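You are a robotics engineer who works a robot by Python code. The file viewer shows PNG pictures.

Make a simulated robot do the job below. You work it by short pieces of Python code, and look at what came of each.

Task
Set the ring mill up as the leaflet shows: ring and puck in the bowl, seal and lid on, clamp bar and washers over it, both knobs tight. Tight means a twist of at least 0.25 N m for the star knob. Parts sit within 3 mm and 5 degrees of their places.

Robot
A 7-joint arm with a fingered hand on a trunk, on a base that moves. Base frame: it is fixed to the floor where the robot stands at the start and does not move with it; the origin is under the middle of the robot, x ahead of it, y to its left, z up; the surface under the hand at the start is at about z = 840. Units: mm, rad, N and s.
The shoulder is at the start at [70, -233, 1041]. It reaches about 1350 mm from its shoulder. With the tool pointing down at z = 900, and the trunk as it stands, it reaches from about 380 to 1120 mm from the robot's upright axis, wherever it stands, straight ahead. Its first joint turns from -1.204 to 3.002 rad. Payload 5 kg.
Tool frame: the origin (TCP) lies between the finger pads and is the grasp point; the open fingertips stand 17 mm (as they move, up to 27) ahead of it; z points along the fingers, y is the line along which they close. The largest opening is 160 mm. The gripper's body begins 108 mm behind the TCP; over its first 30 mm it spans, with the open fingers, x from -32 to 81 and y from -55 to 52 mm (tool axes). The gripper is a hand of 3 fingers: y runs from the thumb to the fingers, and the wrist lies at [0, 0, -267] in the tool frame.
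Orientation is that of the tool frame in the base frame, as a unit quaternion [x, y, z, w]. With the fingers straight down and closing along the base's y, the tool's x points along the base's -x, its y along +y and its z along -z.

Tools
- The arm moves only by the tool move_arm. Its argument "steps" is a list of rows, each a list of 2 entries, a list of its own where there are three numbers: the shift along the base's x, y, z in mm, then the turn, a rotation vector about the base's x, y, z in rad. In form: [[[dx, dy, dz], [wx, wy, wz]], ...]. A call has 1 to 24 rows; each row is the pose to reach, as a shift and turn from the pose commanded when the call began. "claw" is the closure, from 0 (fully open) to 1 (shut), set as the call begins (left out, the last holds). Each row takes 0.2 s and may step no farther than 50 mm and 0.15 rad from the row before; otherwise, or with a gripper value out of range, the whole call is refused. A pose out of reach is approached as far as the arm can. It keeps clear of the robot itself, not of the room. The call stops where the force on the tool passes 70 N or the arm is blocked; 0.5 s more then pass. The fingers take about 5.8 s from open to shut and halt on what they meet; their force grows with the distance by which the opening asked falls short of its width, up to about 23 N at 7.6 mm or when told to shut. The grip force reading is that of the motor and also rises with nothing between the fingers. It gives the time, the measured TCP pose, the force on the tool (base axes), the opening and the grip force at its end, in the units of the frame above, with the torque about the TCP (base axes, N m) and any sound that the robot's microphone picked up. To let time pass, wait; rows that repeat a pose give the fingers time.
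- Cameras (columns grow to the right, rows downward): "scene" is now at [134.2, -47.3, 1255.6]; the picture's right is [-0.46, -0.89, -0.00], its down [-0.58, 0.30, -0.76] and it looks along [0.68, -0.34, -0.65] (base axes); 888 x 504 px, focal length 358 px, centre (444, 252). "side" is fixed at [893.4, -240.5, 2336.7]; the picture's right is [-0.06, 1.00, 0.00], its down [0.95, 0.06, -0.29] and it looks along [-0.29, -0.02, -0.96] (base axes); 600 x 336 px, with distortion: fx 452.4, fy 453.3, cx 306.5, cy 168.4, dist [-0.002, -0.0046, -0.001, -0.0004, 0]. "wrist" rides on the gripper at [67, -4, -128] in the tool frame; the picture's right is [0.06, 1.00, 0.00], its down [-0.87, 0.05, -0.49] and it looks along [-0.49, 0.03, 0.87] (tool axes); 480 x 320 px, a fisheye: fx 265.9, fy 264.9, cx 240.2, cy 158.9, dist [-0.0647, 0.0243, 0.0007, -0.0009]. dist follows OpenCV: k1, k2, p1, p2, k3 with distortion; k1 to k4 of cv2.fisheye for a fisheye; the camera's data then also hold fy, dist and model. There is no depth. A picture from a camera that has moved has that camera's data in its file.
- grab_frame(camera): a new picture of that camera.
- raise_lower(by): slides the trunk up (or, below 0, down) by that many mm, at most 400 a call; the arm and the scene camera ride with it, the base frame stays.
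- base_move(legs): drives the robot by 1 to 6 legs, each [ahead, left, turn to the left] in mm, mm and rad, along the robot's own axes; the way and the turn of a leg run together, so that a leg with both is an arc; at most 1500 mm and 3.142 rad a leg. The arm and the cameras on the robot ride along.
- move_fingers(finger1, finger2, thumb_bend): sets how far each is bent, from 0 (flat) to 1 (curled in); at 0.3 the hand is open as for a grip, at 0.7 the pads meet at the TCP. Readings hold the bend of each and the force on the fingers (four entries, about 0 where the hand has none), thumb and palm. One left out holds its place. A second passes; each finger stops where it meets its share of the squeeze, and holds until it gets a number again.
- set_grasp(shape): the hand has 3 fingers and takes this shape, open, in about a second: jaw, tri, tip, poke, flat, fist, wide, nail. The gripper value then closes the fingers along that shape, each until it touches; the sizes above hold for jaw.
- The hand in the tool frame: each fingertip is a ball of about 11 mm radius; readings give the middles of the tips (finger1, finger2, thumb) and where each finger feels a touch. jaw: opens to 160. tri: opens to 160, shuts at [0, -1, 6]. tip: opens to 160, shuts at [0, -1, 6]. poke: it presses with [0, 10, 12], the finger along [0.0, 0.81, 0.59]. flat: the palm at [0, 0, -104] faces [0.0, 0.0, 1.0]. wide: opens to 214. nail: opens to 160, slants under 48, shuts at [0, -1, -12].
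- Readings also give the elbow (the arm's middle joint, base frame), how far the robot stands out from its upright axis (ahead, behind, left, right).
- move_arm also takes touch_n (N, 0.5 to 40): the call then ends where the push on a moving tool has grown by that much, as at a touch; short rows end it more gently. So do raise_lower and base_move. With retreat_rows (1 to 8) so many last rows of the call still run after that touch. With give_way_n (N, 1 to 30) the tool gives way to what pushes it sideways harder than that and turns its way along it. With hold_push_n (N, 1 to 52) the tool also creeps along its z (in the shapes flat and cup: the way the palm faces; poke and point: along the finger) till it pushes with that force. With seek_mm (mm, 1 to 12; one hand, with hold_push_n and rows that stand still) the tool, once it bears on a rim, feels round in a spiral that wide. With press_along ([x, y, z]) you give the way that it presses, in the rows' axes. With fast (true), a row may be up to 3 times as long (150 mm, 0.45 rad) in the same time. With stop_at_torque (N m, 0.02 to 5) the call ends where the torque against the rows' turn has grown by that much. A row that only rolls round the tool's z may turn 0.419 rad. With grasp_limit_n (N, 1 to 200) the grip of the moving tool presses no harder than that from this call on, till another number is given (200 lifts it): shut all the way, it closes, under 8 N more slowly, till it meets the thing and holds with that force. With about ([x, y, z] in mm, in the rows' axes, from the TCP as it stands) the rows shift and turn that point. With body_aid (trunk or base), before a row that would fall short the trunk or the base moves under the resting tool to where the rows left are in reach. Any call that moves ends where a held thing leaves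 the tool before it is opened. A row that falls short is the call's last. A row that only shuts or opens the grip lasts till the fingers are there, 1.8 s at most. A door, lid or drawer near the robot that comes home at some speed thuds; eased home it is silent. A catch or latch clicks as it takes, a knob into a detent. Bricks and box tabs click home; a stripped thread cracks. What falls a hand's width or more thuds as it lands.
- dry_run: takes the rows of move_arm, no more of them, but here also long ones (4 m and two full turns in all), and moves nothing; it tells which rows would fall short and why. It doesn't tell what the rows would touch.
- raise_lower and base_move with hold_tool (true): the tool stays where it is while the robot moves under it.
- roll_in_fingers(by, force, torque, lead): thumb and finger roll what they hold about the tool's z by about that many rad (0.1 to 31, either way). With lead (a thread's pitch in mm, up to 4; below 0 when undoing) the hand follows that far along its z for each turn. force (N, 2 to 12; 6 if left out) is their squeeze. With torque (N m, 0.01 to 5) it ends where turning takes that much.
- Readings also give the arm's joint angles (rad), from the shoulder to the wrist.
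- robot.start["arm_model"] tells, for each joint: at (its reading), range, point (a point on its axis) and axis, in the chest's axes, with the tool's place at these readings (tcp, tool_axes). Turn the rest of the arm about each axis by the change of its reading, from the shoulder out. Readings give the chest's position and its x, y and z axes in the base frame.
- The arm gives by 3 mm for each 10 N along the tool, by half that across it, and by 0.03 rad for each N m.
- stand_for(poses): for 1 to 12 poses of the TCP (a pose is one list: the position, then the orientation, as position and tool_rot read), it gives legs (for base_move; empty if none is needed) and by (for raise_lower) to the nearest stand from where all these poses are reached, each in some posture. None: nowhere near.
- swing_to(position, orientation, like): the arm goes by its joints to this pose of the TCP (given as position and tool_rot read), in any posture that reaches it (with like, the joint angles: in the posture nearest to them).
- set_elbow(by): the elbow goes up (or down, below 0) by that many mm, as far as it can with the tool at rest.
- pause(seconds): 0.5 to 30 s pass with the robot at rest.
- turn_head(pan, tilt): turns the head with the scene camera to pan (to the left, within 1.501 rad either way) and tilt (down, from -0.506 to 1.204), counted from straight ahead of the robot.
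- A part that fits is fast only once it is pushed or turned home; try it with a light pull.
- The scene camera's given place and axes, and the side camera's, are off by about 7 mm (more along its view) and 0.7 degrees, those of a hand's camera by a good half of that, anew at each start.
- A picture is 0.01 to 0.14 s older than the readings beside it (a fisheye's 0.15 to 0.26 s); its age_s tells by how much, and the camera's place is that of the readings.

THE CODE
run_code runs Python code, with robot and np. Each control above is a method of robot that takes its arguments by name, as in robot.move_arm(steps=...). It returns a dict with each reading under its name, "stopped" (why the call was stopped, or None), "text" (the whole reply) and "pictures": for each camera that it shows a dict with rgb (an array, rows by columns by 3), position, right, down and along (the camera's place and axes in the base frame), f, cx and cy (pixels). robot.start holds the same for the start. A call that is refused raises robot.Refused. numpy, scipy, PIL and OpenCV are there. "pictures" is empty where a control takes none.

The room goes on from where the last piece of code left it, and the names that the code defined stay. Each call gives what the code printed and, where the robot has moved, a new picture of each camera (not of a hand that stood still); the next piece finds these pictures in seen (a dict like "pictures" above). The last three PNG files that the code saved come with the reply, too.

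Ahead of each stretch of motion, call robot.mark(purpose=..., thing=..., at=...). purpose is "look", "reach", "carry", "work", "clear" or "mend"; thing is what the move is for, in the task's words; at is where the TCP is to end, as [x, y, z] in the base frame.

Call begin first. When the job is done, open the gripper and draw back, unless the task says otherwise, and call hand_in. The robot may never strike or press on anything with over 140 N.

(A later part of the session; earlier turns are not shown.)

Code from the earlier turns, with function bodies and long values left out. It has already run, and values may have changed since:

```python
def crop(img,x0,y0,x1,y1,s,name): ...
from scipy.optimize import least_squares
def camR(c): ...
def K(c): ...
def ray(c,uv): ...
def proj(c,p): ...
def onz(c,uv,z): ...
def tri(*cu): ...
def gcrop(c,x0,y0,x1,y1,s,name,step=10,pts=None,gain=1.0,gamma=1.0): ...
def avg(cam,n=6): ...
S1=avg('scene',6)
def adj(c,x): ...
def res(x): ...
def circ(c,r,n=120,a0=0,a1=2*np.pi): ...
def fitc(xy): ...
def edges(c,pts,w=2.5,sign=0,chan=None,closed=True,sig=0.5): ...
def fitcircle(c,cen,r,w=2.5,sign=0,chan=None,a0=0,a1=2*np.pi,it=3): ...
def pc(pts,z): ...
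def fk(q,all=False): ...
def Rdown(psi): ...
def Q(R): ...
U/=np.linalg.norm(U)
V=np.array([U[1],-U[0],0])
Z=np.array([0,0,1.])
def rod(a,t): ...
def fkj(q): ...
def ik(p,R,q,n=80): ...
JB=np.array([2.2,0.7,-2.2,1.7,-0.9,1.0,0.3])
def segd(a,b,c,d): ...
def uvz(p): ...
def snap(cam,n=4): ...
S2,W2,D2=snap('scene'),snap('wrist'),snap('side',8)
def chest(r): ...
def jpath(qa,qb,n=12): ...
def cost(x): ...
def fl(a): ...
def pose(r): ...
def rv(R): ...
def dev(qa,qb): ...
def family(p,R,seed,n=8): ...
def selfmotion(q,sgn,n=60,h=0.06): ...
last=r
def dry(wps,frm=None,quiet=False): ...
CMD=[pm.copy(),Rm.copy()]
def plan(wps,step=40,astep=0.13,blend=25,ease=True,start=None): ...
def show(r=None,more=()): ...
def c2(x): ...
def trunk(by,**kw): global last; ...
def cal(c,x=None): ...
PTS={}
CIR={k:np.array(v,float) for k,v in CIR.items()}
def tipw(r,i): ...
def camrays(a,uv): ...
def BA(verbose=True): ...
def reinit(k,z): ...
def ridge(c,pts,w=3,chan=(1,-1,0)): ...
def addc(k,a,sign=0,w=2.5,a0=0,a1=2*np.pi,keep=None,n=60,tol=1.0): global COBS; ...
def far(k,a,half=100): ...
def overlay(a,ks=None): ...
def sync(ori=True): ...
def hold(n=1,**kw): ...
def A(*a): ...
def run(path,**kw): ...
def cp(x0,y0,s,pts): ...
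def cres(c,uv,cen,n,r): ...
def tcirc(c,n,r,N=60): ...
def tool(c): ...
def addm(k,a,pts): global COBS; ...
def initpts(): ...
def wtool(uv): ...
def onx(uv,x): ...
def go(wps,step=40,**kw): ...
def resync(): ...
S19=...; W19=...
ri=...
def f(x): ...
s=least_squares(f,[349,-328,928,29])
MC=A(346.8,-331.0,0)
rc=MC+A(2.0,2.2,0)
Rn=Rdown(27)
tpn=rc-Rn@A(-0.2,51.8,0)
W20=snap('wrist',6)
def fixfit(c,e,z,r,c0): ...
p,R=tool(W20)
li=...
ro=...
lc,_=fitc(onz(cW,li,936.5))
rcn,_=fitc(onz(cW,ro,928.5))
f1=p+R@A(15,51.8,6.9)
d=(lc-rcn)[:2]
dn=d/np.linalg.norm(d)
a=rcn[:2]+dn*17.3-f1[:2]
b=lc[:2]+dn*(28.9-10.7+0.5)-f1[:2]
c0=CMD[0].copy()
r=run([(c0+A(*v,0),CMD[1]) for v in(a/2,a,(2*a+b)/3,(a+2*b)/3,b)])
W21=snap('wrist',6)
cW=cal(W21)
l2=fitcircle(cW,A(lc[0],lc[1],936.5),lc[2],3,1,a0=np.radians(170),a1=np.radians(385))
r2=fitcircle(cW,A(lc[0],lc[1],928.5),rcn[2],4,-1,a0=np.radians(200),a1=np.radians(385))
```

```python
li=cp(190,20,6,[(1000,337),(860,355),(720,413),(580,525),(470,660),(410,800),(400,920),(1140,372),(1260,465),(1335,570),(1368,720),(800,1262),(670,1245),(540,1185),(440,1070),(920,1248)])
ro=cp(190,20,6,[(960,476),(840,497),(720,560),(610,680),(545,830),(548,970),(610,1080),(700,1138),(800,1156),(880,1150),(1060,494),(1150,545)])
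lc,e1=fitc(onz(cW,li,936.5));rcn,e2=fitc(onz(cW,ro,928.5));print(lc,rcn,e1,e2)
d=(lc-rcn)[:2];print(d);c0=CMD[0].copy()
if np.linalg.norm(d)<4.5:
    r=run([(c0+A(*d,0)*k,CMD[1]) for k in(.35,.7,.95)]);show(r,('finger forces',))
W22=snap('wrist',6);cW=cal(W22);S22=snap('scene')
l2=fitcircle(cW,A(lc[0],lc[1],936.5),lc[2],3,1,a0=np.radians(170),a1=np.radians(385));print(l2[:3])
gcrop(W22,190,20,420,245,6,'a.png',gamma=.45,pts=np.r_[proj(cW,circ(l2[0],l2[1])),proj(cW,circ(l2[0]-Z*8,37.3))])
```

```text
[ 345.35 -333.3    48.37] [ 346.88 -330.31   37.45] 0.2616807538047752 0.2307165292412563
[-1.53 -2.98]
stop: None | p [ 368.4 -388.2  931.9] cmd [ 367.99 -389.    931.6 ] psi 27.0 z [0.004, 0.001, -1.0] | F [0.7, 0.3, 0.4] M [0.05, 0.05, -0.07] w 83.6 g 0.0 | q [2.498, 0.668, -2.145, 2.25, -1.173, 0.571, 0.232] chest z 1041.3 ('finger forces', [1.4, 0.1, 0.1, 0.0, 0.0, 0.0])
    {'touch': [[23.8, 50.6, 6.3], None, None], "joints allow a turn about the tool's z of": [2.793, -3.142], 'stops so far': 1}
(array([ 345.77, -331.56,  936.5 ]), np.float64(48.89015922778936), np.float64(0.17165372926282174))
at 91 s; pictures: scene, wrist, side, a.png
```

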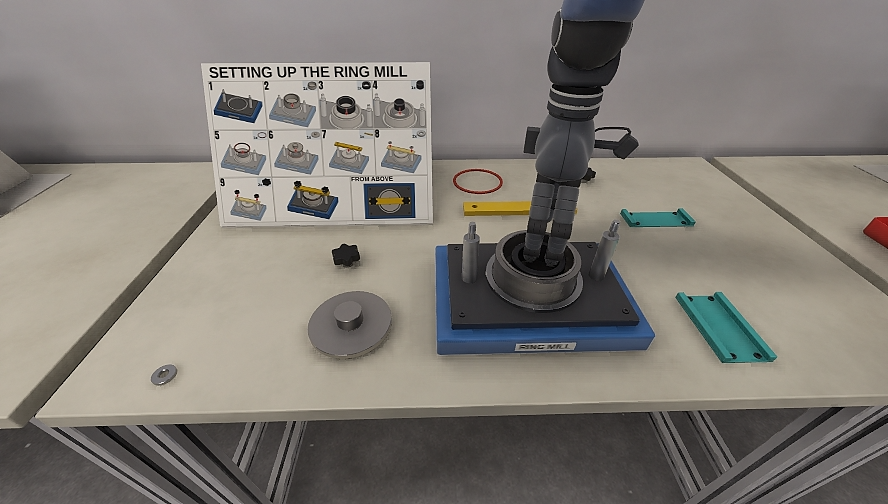

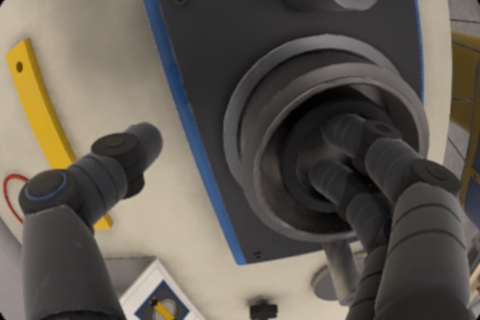

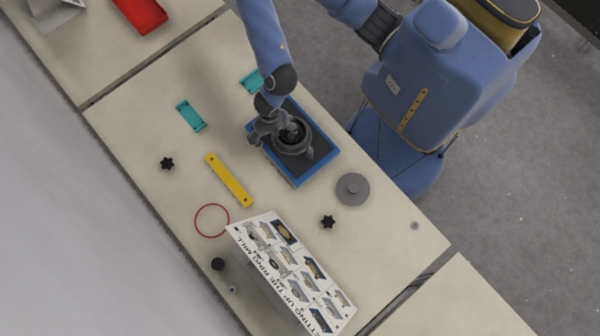

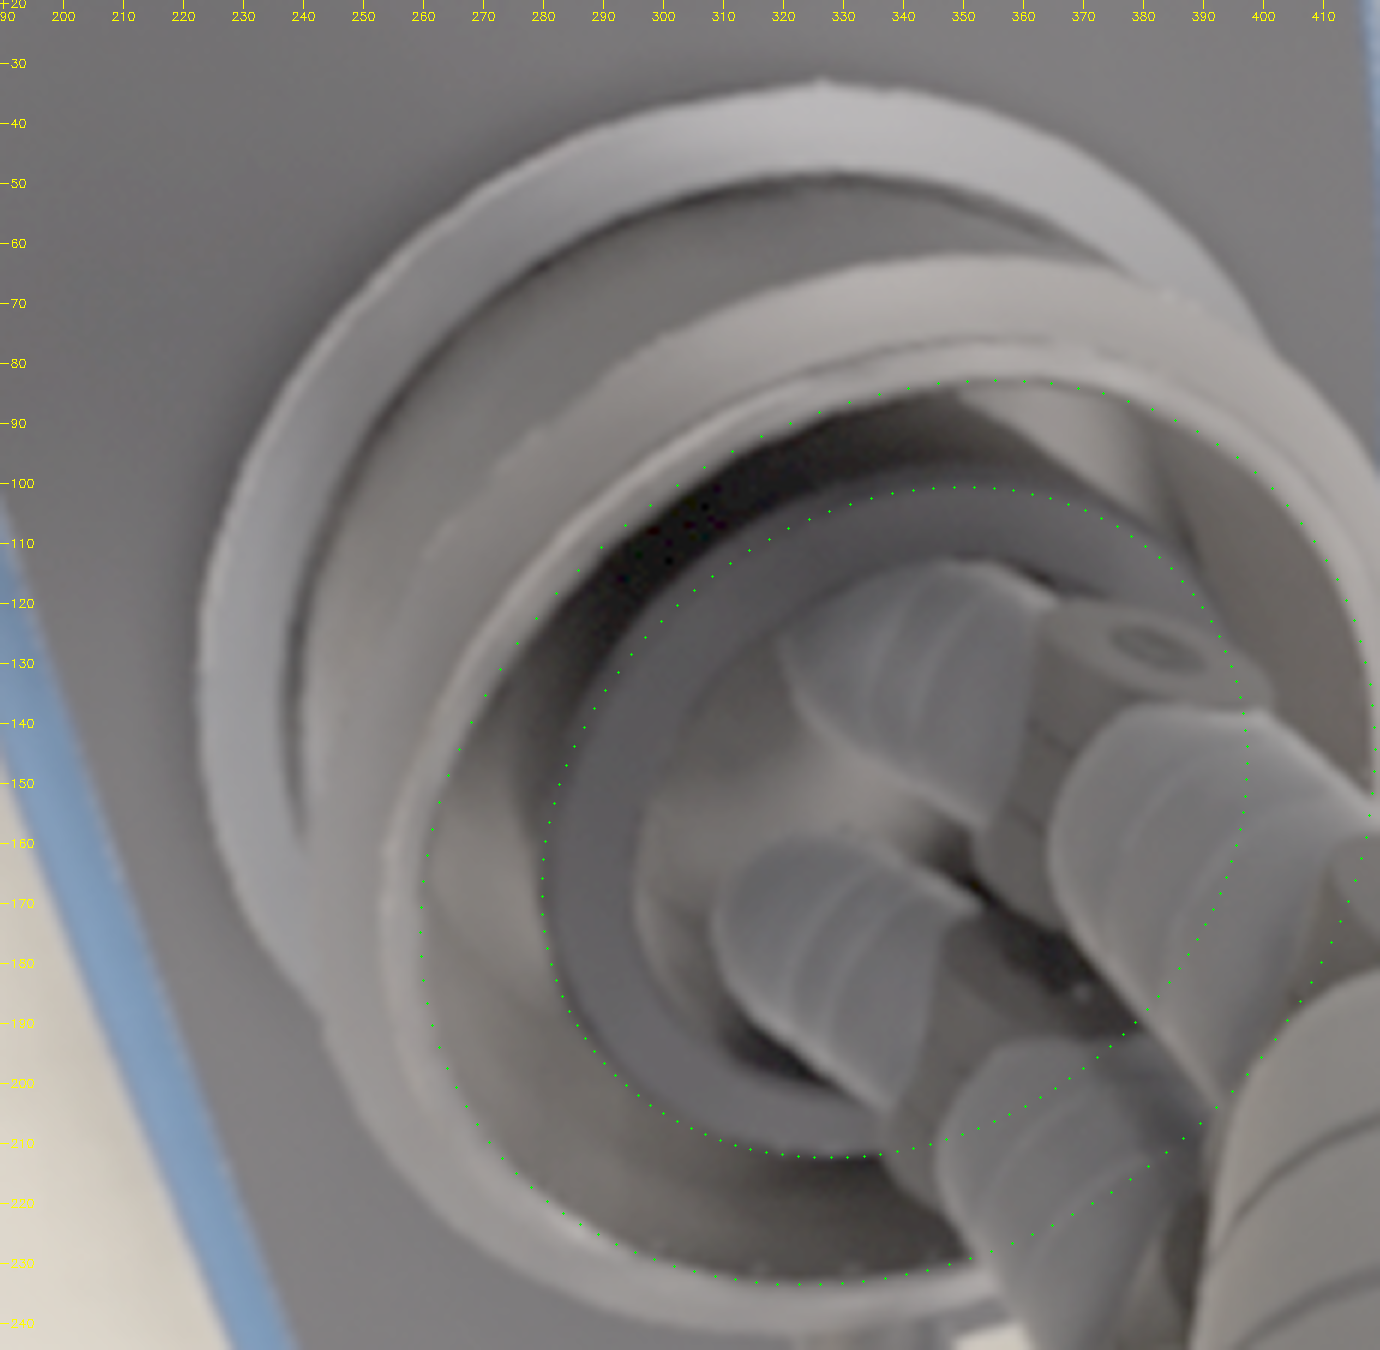

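```python
resync();c0=CMD[0].copy();cen=MC-Rn@A(-0.2,51.8,0)
robot.mark(purpose='clear',thing='ring',at=fl(cen+Z*1040))
bk=(cen-c0)*[1,1,0]*.5
r=run([(c0+bk*.5,Rn),(c0+bk+Z*1,Rn)]+plan([(c0+bk+Z*60,Rn),(c0+bk+Z*108,Rdown(15))],step=28,start=(c0+bk+Z*1,Rn)));show(r)
W23,S23=snap('wrist'),snap('scene')
ch,Rh=chest(last)
print('far edge',uvz(onz(cal(S2),[(440,158.7),(690,156.3)],840)),uvz(onz(cal(D2),[(82,112.5),(250.5,335)],840)),'dark strip',uvz(onz(cal(D2),[(77,113.5),(244,335)],840)))
LT0=PTS['lfTR'];LT1=LT0+U*418;print(uvz(LT0),uvz(PTS['puck']),uvz(PTS['wash2']))
def armclr(p,R,ch):
    q,e,ps=ik(Rh.T@(p-ch),Rh.T@R,JB,60)
    if e>.003:return None
    out=[]
    for q in [q]+[a[0] for a in selfmotion(q,-1,30,.08)[-1:]+selfmotion(q,1,30,.08)[-1:]]:
        w=fkj(q)[3]@Rh.T+ch;out.append((round(min(segd(w[3],w[4],LT0,LT1),segd(w[4],w[5],LT0,LT1))),uvz(w[3]).round().tolist()))
    return out
pk=A(786.9,-540.6,872);Rp=Rdown(-45.9)
print(armclr(pk,Rp,ch),armclr(pk,Rp,ch+Z*150))
resync();wp=[(A(470,-480,1045),Rdown(-15)),(50*U+915*V+Z*965,Rp),pk+Z*50-U*40,pk+Z*34]
dry(plan(wp+[pk],step=45,blend=22))
gcrop(W23,180,0,420,220,5.5,'a.png',gamma=.5,pts=np.r_[overlay(W23,['lipI']),proj(cal(W23),circ(MC+Z*928.5,37.4))])
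```

```text
stop: None | p [ 368.  -383.2 1039.5] cmd [ 369.38 -382.73 1039.87] psi 14.9 z [0.002, 0.002, -1.0] | F [0.1, -0.7, -0.3] M [0.03, 0.04, 0.03] w 83.1 g 0.0 | q [2.628, 0.646, -2.098, 2.15, -1.276, 0.766, 0.347] chest z 1041.1
    {"joints allow a turn about the tool's z of": [2.618, -3.316], 'stops so far': 1}
far edge [[ 144.71  984.64  840.  ]
 [-526.51  980.29  840.  ]] [[-558.88  986.28  840.  ]
 [ 428.37  990.77  840.  ]] dark strip [[-567.28 1002.18  840.  ]
 [ 415.19 1006.29  840.  ]]
[ 168.5   838.58 1104.05] [188.71 935.86 863.34] [280.46 951.65 842.8 ]
[(96, [-21.0, 542.0, 1281.0]), (103, [-36.0, 562.0, 1235.0]), (87, [-2.0, 521.0, 1318.0])] [(102, [-45.0, 578.0, 1338.0]), (103, [-67.0, 592.0, 1267.0]), (94, [-8.0, 557.0, 1395.0])]
every row is in reach
at 93 s; pictures: scene, wrist, side, a.png
```

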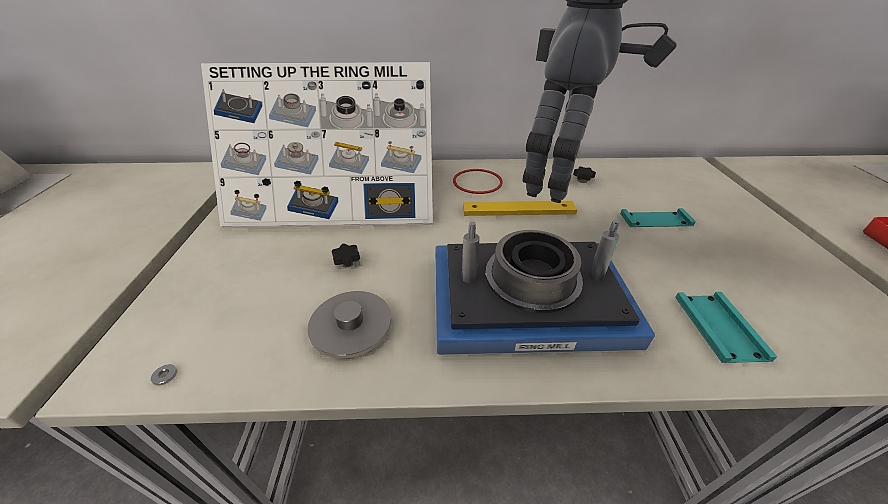

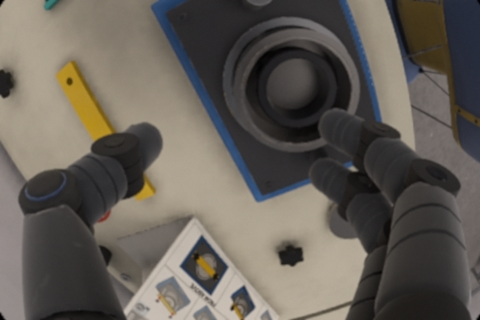

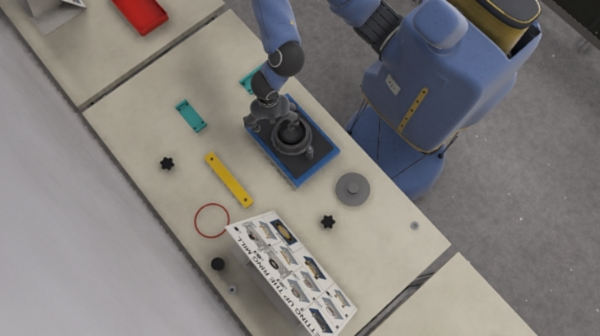

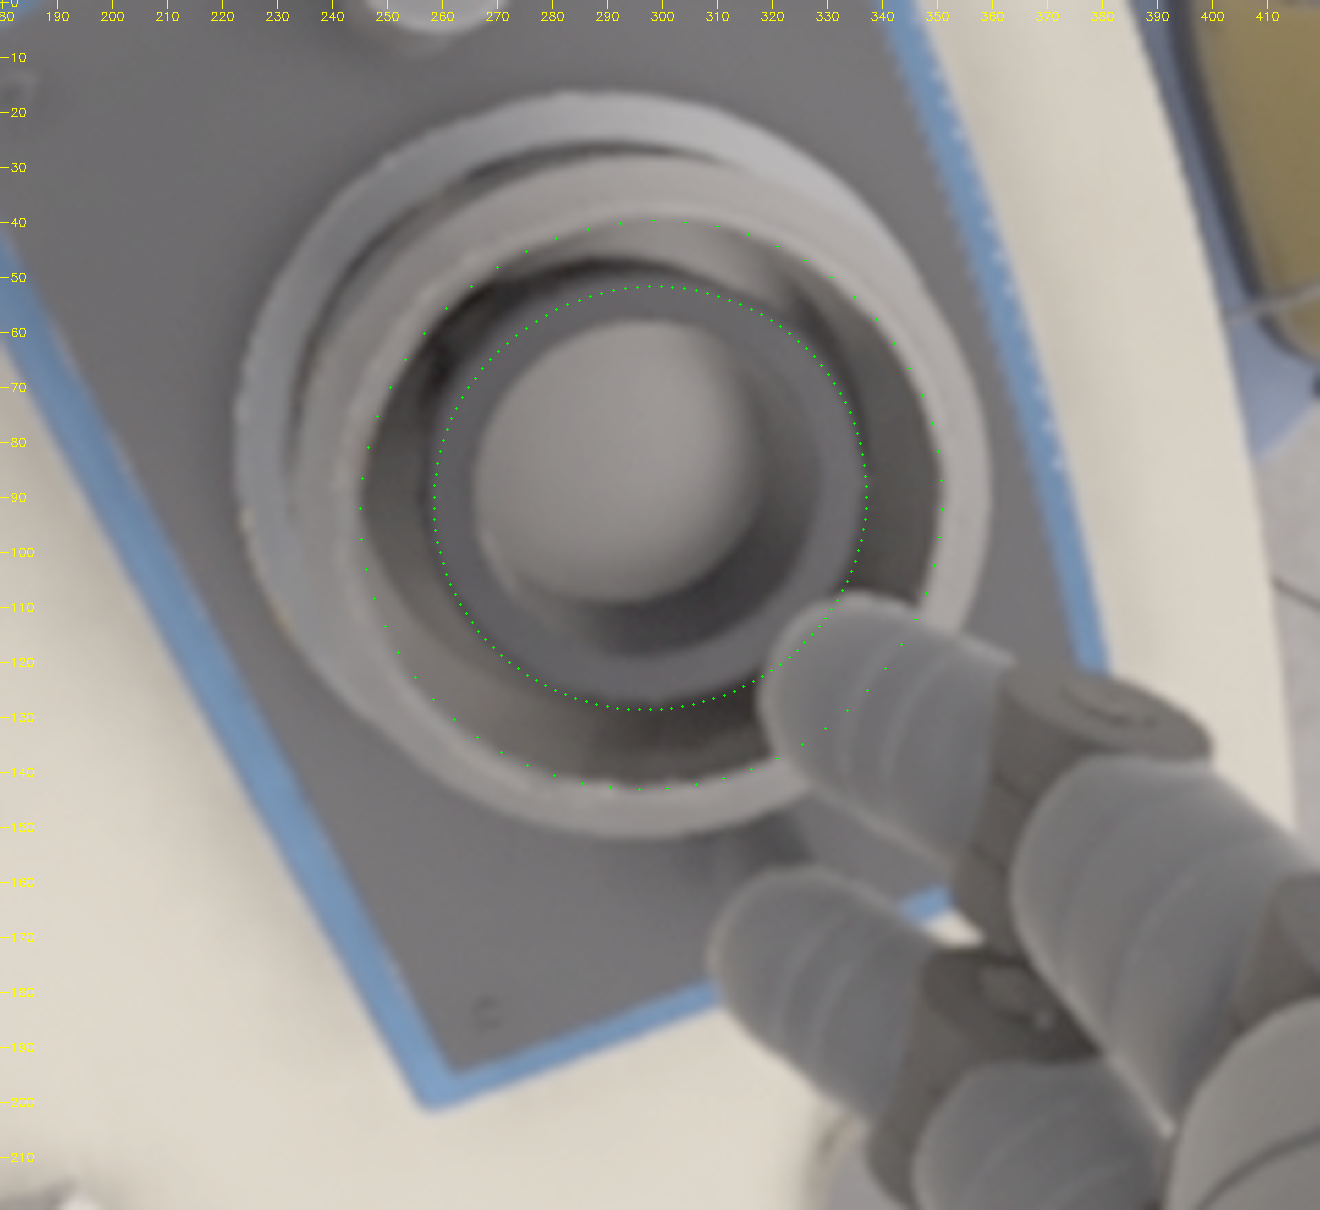

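```python
robot.mark(purpose='reach',thing='puck',at=fl(pk))
r=go([(A(470,-490,1045),Rdown(-15)),(40*U+880*V+Z*975,Rp),100*U+928*V+Z*935],step=42,blend=22,claw=0.56);show(r,('elbow',))
W24,S24,D24=snap('wrist'),snap('scene'),snap('side')
gcrop(W24,0,0,480,320,3,'a.png',gamma=.6,step=20);gcrop(D24,150,120,300,300,7,'b.png',gamma=.7)
```

```text
stop: None | p [ 720.  -596.2  934.2] cmd [ 717.71 -596.72  935.  ] psi -45.6 z [-0.007, 0.003, -1.0] | F [0.7, 0.6, 0.6] M [0.01, 0.0, 0.02] w 70.2 g 0.1 | q [2.15, 0.096, -2.335, 1.052, -1.276, 0.834, 0.862] chest z 1039.7 ('elbow', [301.5, -431.3, 1326.3])
    {"joints allow a turn about the tool's z of": [2.269, -4.014], 'stops so far': 1}
at 96 s; pictures: scene, wrist, side, a.png, b.png
```

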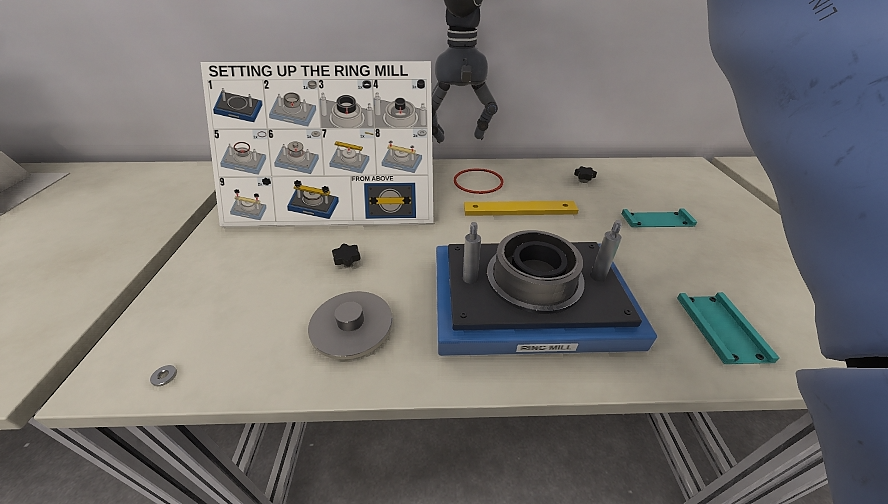

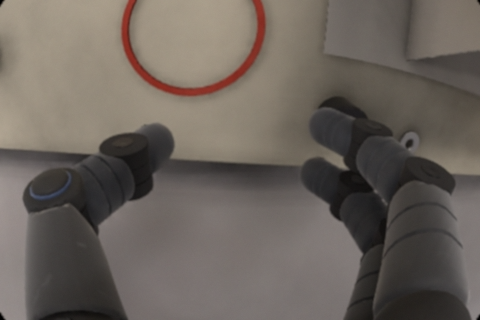

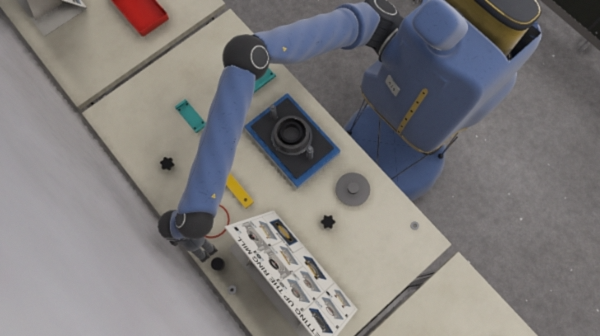

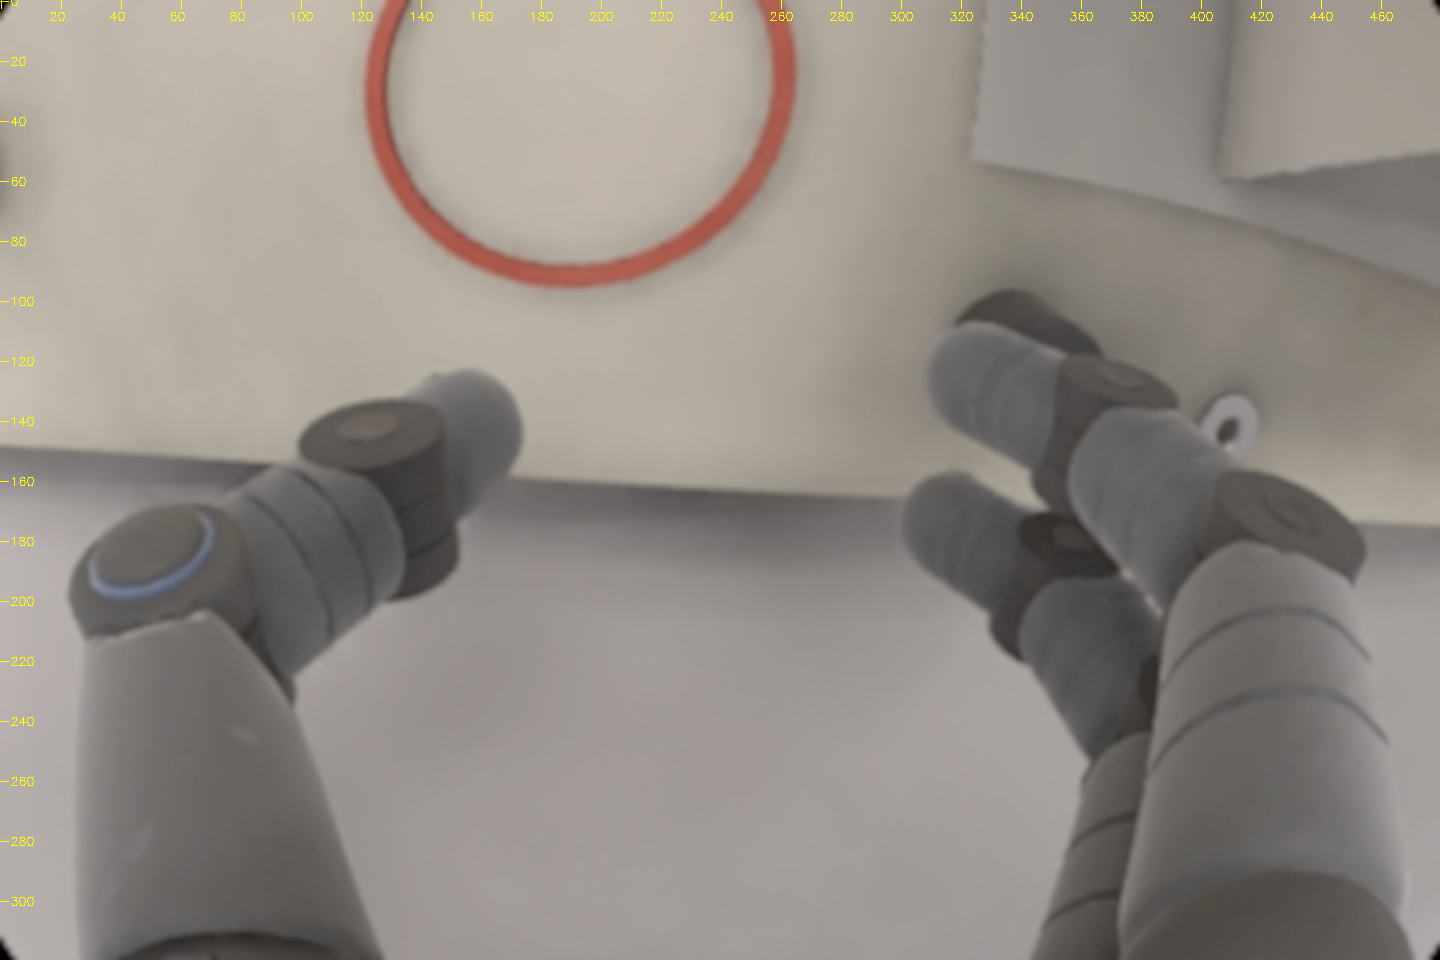

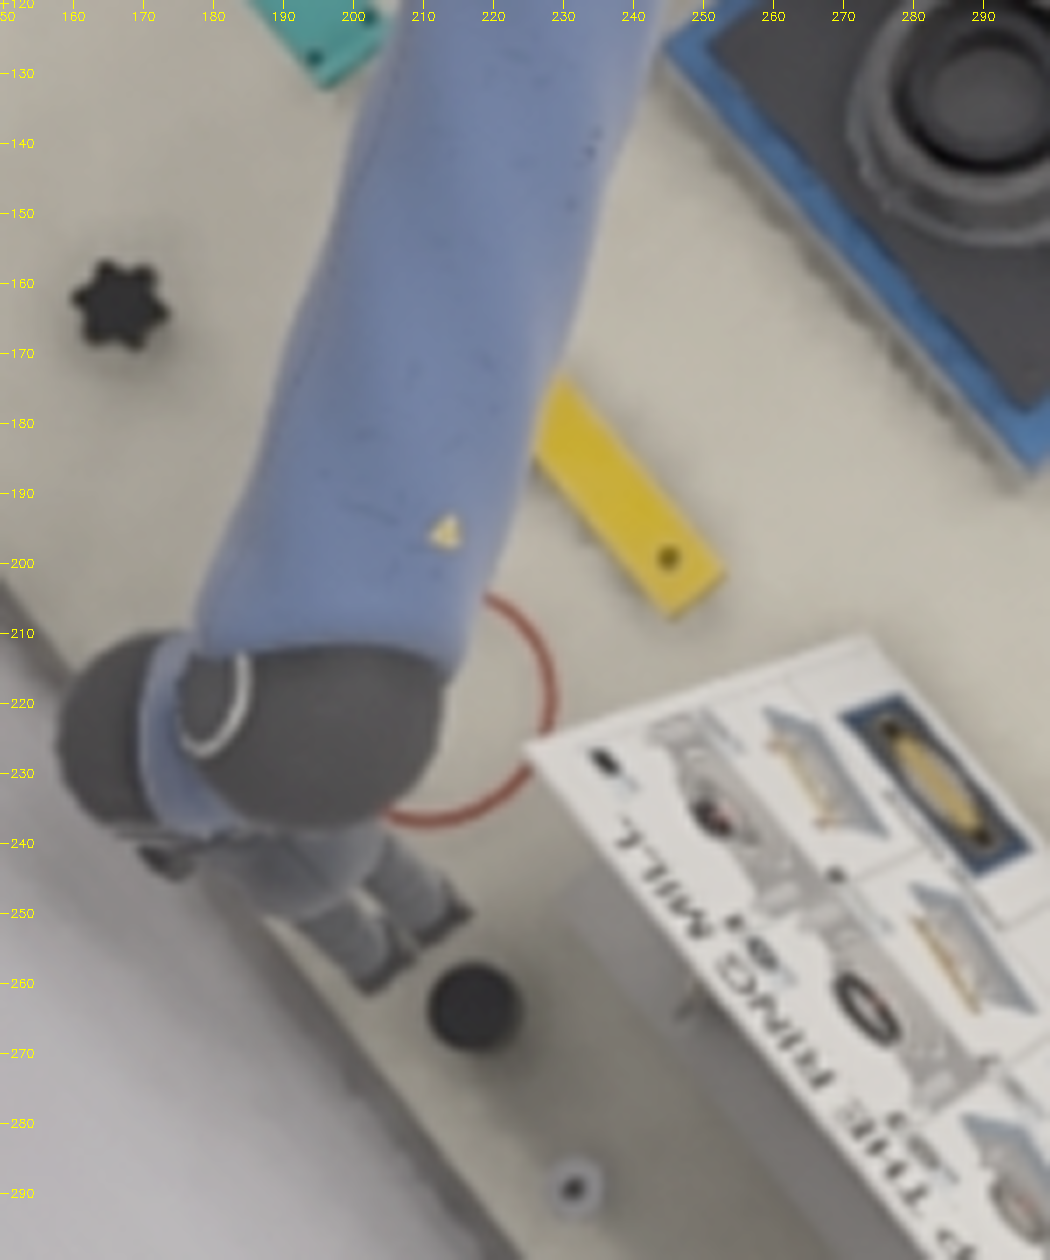

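```python
cW=cal(W24);print('gusset',uvz(onz(cW,[(407,60),(323.5,52.5)],842)),'w2',uvz(onz(cW,[(409,142.3)],843)),'edge',uvz(onz(cW,[(200,160.3),(470,174.5)],840)))
for sg,r0 in((-1,59),(1,53)):print('seal',fitcircle(cW,A(644,-581,842.5),r0,4,sg,chan=(1,-1,0),a0=np.radians(-150),a1=np.radians(60))[:3])
r=go([(pk+Z*48-U*25,Rp),pk+Z*26],step=20,blend=8);show(r,('elbow','fingertips'))
W25,S25,D25=snap('wrist',6),snap('scene'),snap('side')
gcrop(W25,150,60,390,200,6,'a.png',gamma=.5);gcrop(D25,170,190,290,310,8,'b.png',gamma=.7)
```

```text
gusset [[254.25 869.16 842.  ]
 [168.75 879.88 842.  ]] w2 [282.17 951.89 843.  ] edge [[ 70.07 988.96 840.  ]
 [430.88 988.97 840.  ]]
seal (array([ 645.74, -580.86,  842.5 ]), np.float64(59.32289453224813), np.float64(0.05228116173164565))
seal (array([ 645.77, -580.68,  842.5 ]), np.float64(53.159717274448006), np.float64(0.09979754176611166))
stop: None | p [ 786.9 -542.1  898.2] cmd [ 786.9 -540.6  898. ] psi -45.6 z [-0.001, -0.002, -1.0] | F [0.2, 0.6, 0.8] M [-0.02, -0.02, -0.02] w 70.2 g 0.1 | q [2.077, -0.01, -2.293, 0.962, -1.271, 0.812, 0.918] chest z 1039.7 ('elbow', [359.2, -399.7, 1295.8]) ('fingertips', [[15.3, 46.2, 6.5], [-15.5, 46.2, 5.7], [-0.4, -46.4, 4.3]])
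    {"joints allow a turn about the tool's z of": [2.094, -4.189], 'stops so far': 1}
at 98 s; pictures: scene, wrist, side, a.png, b.png
```

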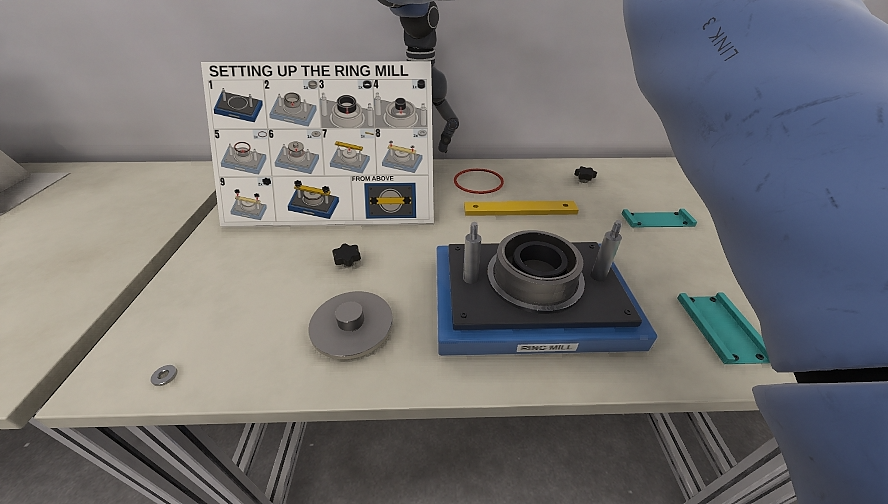

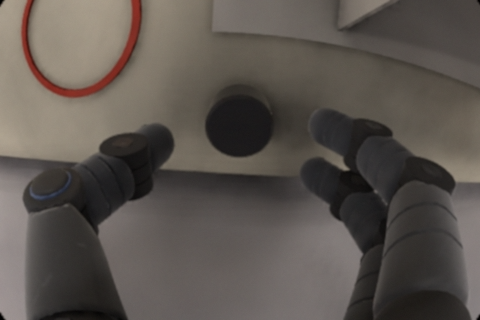

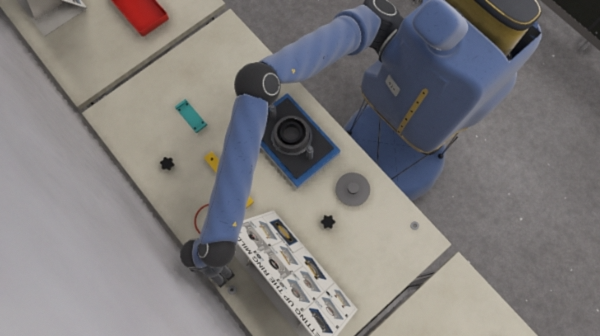

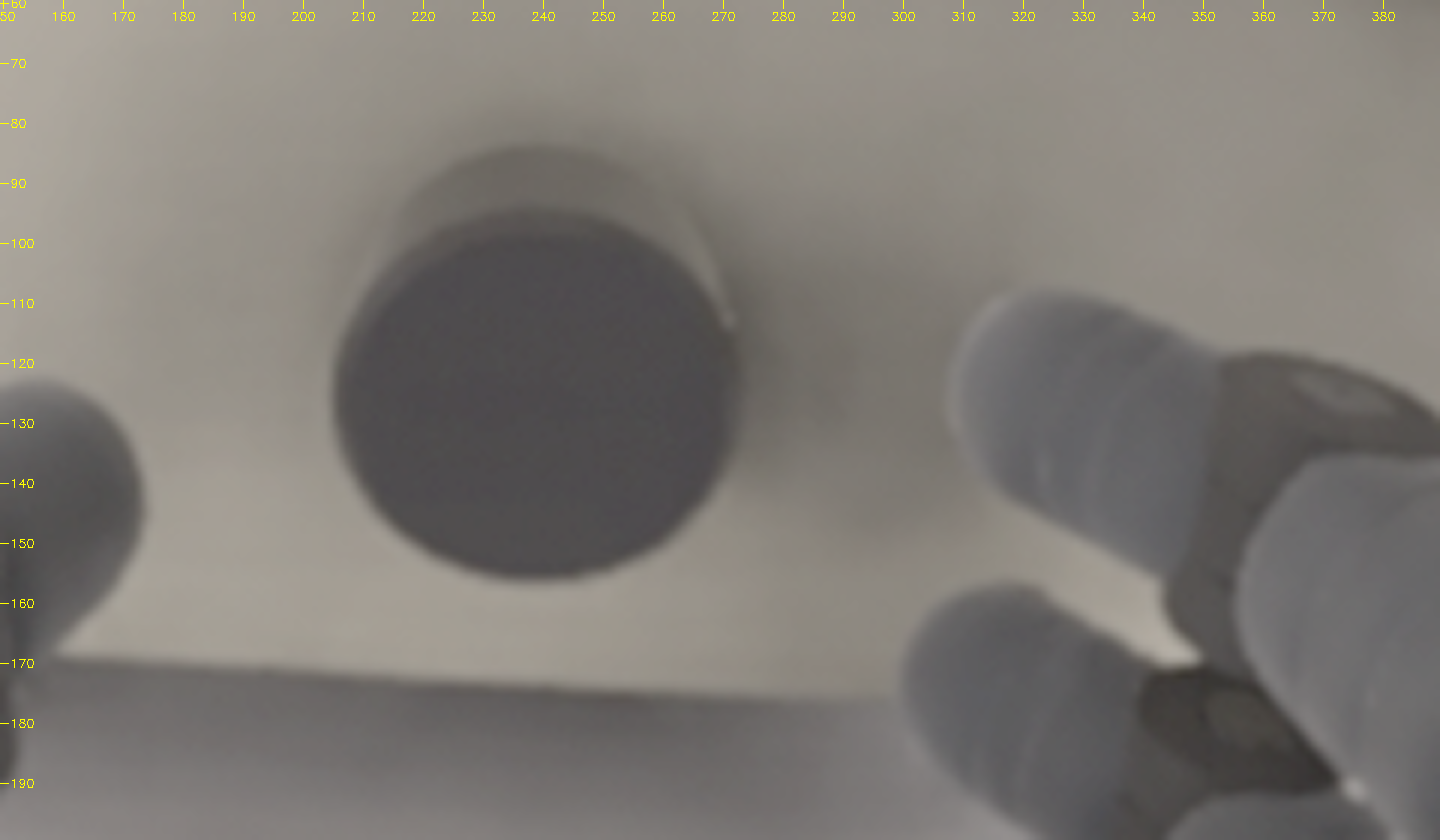

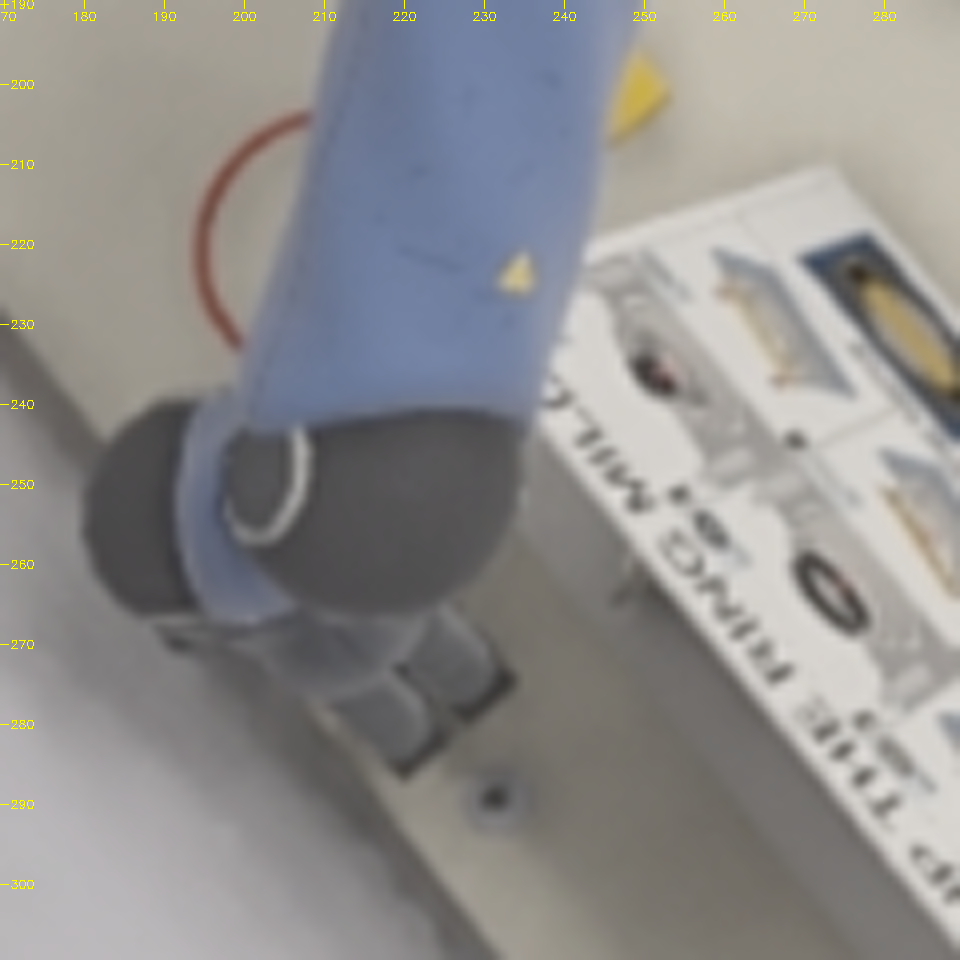

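```python
cW=cal(W25)
top=cp(150,60,6,[(535,238),(450,252),(610,246),(535,581),(450,565),(620,566),(380,305)])
sid=cp(150,60,6,[(535,206),(450,225),(380,285),(333,395),(740,385),(610,221),(700,285)])
bot=cp(150,60,6,[(535,145),(470,160),(415,200),(600,158),(660,195)])
f=lambda x:np.r_[cres(cW,top,x[:3],Z,x[3]-x[4]),cres(cW,sid,x[:3]-Z*x[4],Z,x[3]),cres(cW,bot,A(x[0],x[1],840+x[4]),Z,x[3])]
s=least_squares(f,[787,-540,868,21,2]);print(s.x,np.round(s.fun,1),tool(W25)[0])
cS=cal(S1)
for h in(866,868,870):print(h,proj(cS,circ(A(*s.x[:2],h),19))[:,1].min(),proj(cS,circ(A(*s.x[:2],840),19.5))[:,1].max(),'seen 145.7,164.2')
ch,Rh=chest(last);w_=fkj(np.array(last['joint angles']))[3]@Rh.T+ch;print(segd(w_[3],w_[4],LT0,LT1),segd(w_[4],w_[5],LT0,LT1))
```

```text
[ 786.73 -540.87  870.19   20.95    1.77] [-0.5  0.1  0.1 -0.1  0.3  0.1  0.3  0.5  0.3 -0.5 -0.1 -0.3  0.2 -0.1  0.4  0.1 -0.5  0.  -0.2] [ 786.65 -542.18  898.22]
866 147.07080753092495 164.13062222191914 seen 145.7,164.2
868 146.3040937041706 164.13062222191914 seen 145.7,164.2
870 145.53507941937568 164.13062222191914 seen 145.7,164.2
131.50882327819227 112.7006084202499
at 98 s; pictures: none, as the robot has not moved
```

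```python
pg=A(786.7,-540.7,871.5)-1.6*U
robot.mark(purpose='reach',thing='puck',at=fl(pg))
r=go([(pg+Z*15,Rp),pg],step=6,blend=3,touch_n=4,claw=0.63);show(r)
c=resync();cc,rr,err,_=fitcircle(cal(c),A(786.7,-540.7,868.5),20.5,5,1);print(CMD[0],cc,rr,err)
if not r['stopped'] and 'touch' not in r and np.linalg.norm((cc-1.6*U-CMD[0])[:2])<3:
    r=hold(1,claw=1.0,grasp_limit_n=10);show(r,('fingertips','finger forces'))
    W26=snap('wrist');p=tool(W26)[0]
    if min(np.array(r['finger forces'])[[0,1,4]])>1.5:
        robot.mark(purpose='carry',thing='puck',at=fl(MC+Z*951))
        r=go([p+Z*22-U*3],step=9);show(r,('finger forces',))
        if r['contact_force'][2]<-1.5:
            resync();path=plan([(p+Z*50-U*35,Rp),(60*U+905*V+Z*965,Rp),(A(455,-470,1060),Rdown(-10)),(MC+Z*1055,Rdown(0)),MC+Z*982-A(0,1.8,0)],step=38,blend=20);t=dry(path)
            if t.startswith('every'):
                r=run(path);show(r,('fingertips','finger forces'))
                W27,S27=snap('wrist',6),snap('scene')
                gcrop(W27,140,20,340,200,7,'a.png',gamma=.45,pts=overlay(W27,['lipI']))
```

```text
stop: None | p [ 784.6 -541.   871.2] cmd [ 785.55 -541.81  871.5 ] psi -46.2 z [-0.002, 0.001, -1.0] | F [0.5, 0.8, -0.6] M [-0.01, -0.04, 0.01] w 58.2 g 0.0 | q [2.059, 0.005, -2.286, 1.002, -1.232, 0.778, 0.97] chest z 1039.7
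    {"joints allow a turn about the tool's z of": [2.094, -4.189], 'stops so far': 1}
[ 784.69 -540.2   871.46] [ 786.41 -538.58  868.5 ] 20.70603637047547 0.06923265018047253
stop: None | p [ 784.3 -540.5  869.6] cmd [ 784.69 -540.2   871.46] psi -46.2 z [0.0, 0.0, -1.0] | F [0.5, 0.1, 0.1] M [0.01, -0.02, 0.01] w 34.5 g 7.7 | q [2.059, 0.007, -2.283, 1.005, -1.23, 0.775, 0.972] chest z 1039.7 ('fingertips', [[15.4, 25.3, 5.3], [-15.3, 26.0, 5.8], [-0.5, -30.2, 3.8]]) ('finger forces', [2.3, 4.1, 0.1, 0.0, 5.7, 0.1])
    {'mean force': [0.14, 0.21, -0.03], 'touch': [[9.1, 18.3, 5.9], [-11.6, 17.6, 6.0], [0.5, -21.0, 4.0]], "joints allow a turn about the tool's z of": [2.094, -4.189], 'stops so far': 1}
stop: None | p [ 782.  -543.1  894.1] cmd [ 782.24 -540.93  893.25] psi -46.2 z [0.0, 0.0, -1.0] | F [-0.9, 0.0, -3.2] M [0.03, 0.01, -0.01] w 33.6 g 9.6 | q [2.08, 0.002, -2.292, 0.986, -1.257, 0.805, 0.944] chest z 1041.2 ('finger forces', [3.6, 4.8, 0.1, 0.0, 8.1, 0.0])
    {'touch': [[8.4, 17.8, 6.5], [-12.2, 17.6, 6.2], [0.2, -20.6, 5.1]], "joints allow a turn about the tool's z of": [2.094, -4.189], 'stops so far': 1}
every row is in reach
stop: None | p [ 349.3 -332.2  981.8] cmd [ 346.8 -332.8  982. ] psi -0.3 z [0.004, 0.002, -1.0] | F [0.1, 0.9, -4.3] M [-0.04, 0.02, 0.0] w 33.9 g 9.6 | q [2.602, 0.651, -2.086, 2.313, -1.15, 0.691, 0.815] chest z 1040.7 ('fingertips', [[15.0, 24.1, 6.4], [-15.3, 26.0, 5.8], [-0.5, -30.2, 3.8]]) ('finger forces', [3.6, 4.9, 0.1, 0.0, 8.1, 0.0])
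    {'touch': [[9.5, 17.9, 6.5], [-11.9, 19.1, 6.9], [0.4, -20.1, 3.7]], "joints allow a turn about the tool's z of": [2.094, -3.84], 'stops so far': 1}
at 107 s; pictures: scene, wrist, side, a.png
```

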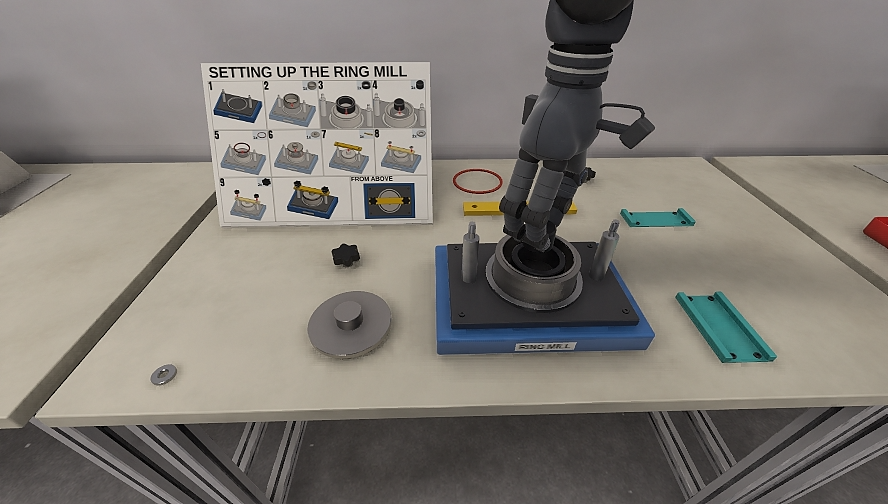

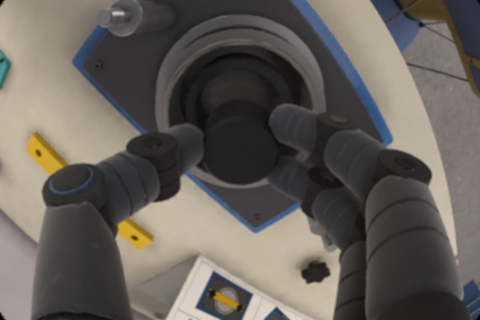

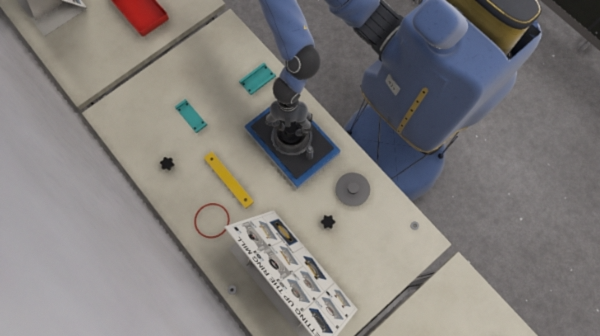

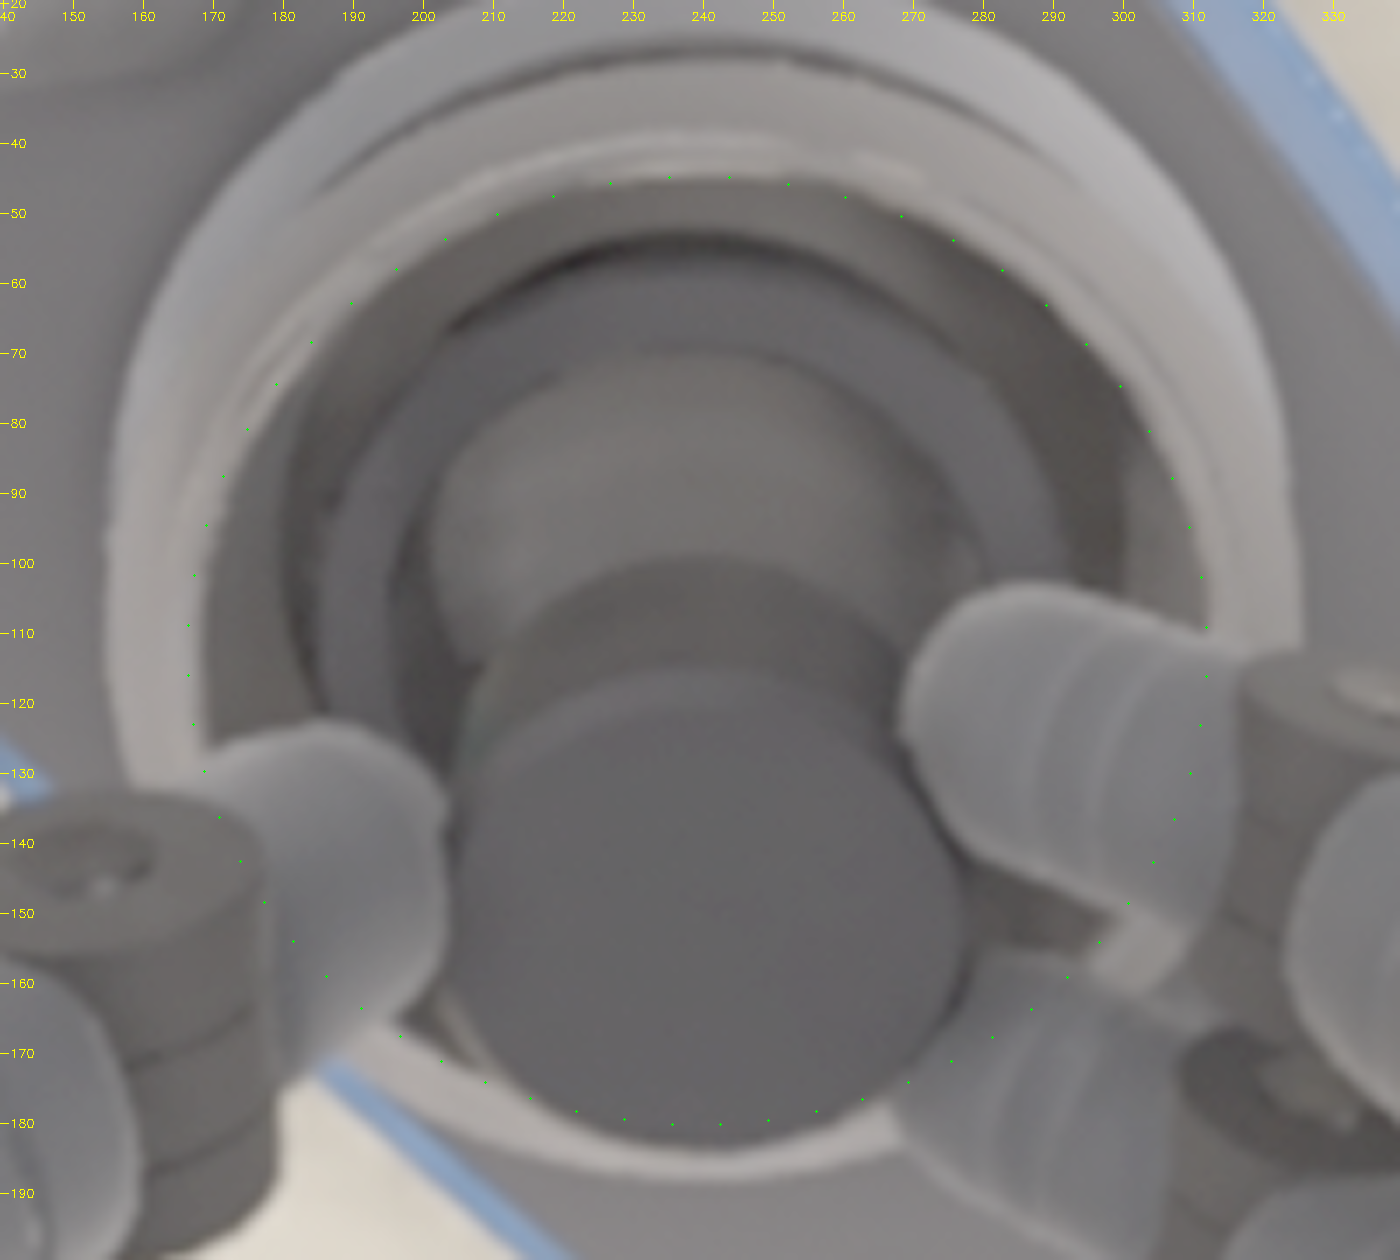

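```python
cW=cal(W27);p,R=tool(W27)
top=cp(140,20,7,[(705,1152),(600,1128),(520,1075),(810,1130),(890,1085),(700,703),(590,726)])
sid=cp(140,20,7,[(700,666),(600,684),(510,740),(800,686),(870,730),(445,880),(975,900)])
bot=cp(140,20,7,[(700,554),(610,573),(540,620),(790,572),(860,620)])
def f(x):
    n=A(x[3],x[4],1);n/=np.linalg.norm(n);return np.r_[cres(cW,top,x[:3],n,19.2),cres(cW,sid,x[:3]-n*1.8,n,21),cres(cW,bot,x[:3]-n*28.2,n,21),(x[2]-p[2]+1)*.7,x[3:]*5]
s=least_squares(f,np.r_[p-Z*1,0,0]);print(s.x[:3]-p,np.round(s.x[3:],3),abs(s.fun).max())
com=s.x[:3]-15*A(s.x[3],s.x[4],1);offp=R.T@(com-p)
li=cp(140,20,7,[(700,177),(560,194),(420,258),(300,370),(225,510),(203,640),(850,197),(990,270),(1110,390),(1185,520),(1210,620)])
lc,e=fitc(onz(cW,li,936.5));print(lc,'ring',fitc(onz(cW,cp(140,20,7,[(690,262),(560,286),(440,360),(355,480),(318,620),(820,288),(950,370),(1030,480),(1060,570)]),928.6)))
tp=(A(lc[0],lc[1],0)+MC)/2-Rdown(0)@offp-A(0,.8,0);tp[2]=951;print(tp)
r=go([(tp+Z*20,Rdown(0)),tp],step=5,blend=3,touch_n=2.5,grasp_limit_n=7);show(r,('finger forces',))
c=snap('wrist',6);pp,RR=tool(c);_,_,_,e=fitcircle(cal(c),CIR['lipI'][:3],48.8,3,1,a0=np.radians(85),a1=np.radians(280));cb,err=fixfit(cal(c),e,936.5,48.6,MC);d=(pp+RR@offp-cb)[:2];print(cb,d,err)
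```

```text
[ 2.34  1.92 -2.06] [ 0.01 -0.  ] 1.1226751824767973
[ 346.   -330.93   48.02] ring (array([ 343.65, -332.29,   36.43]), np.float64(0.23826088376058152))
[ 344.3  -333.65  951.  ]
stop: None | p [ 343.8 -334.2  952.7] cmd [ 344.3  -333.65  951.  ] psi 0.2 z [0.004, 0.006, -1.0] | F [-0.5, 0.2, -2.6] M [-0.02, 0.02, -0.02] w 33.8 g 7.8 | q [2.562, 0.665, -2.091, 2.347, -1.138, 0.635, 0.826] chest z 1040.7 ('finger forces', [2.4, 3.5, 0.0, 0.0, 5.3, 0.0])
    {'touch': [[9.1, 18.4, 6.5], [-12.3, 17.7, 7.2], [0.2, -20.5, 5.2]], "joints allow a turn about the tool's z of": [2.094, -3.84], 'stops so far': 1}
[ 344.8  -331.12  936.5 ] [ 0.08 -0.35] 0.24465724121771615
at 109 s; pictures: scene, wrist, side
```

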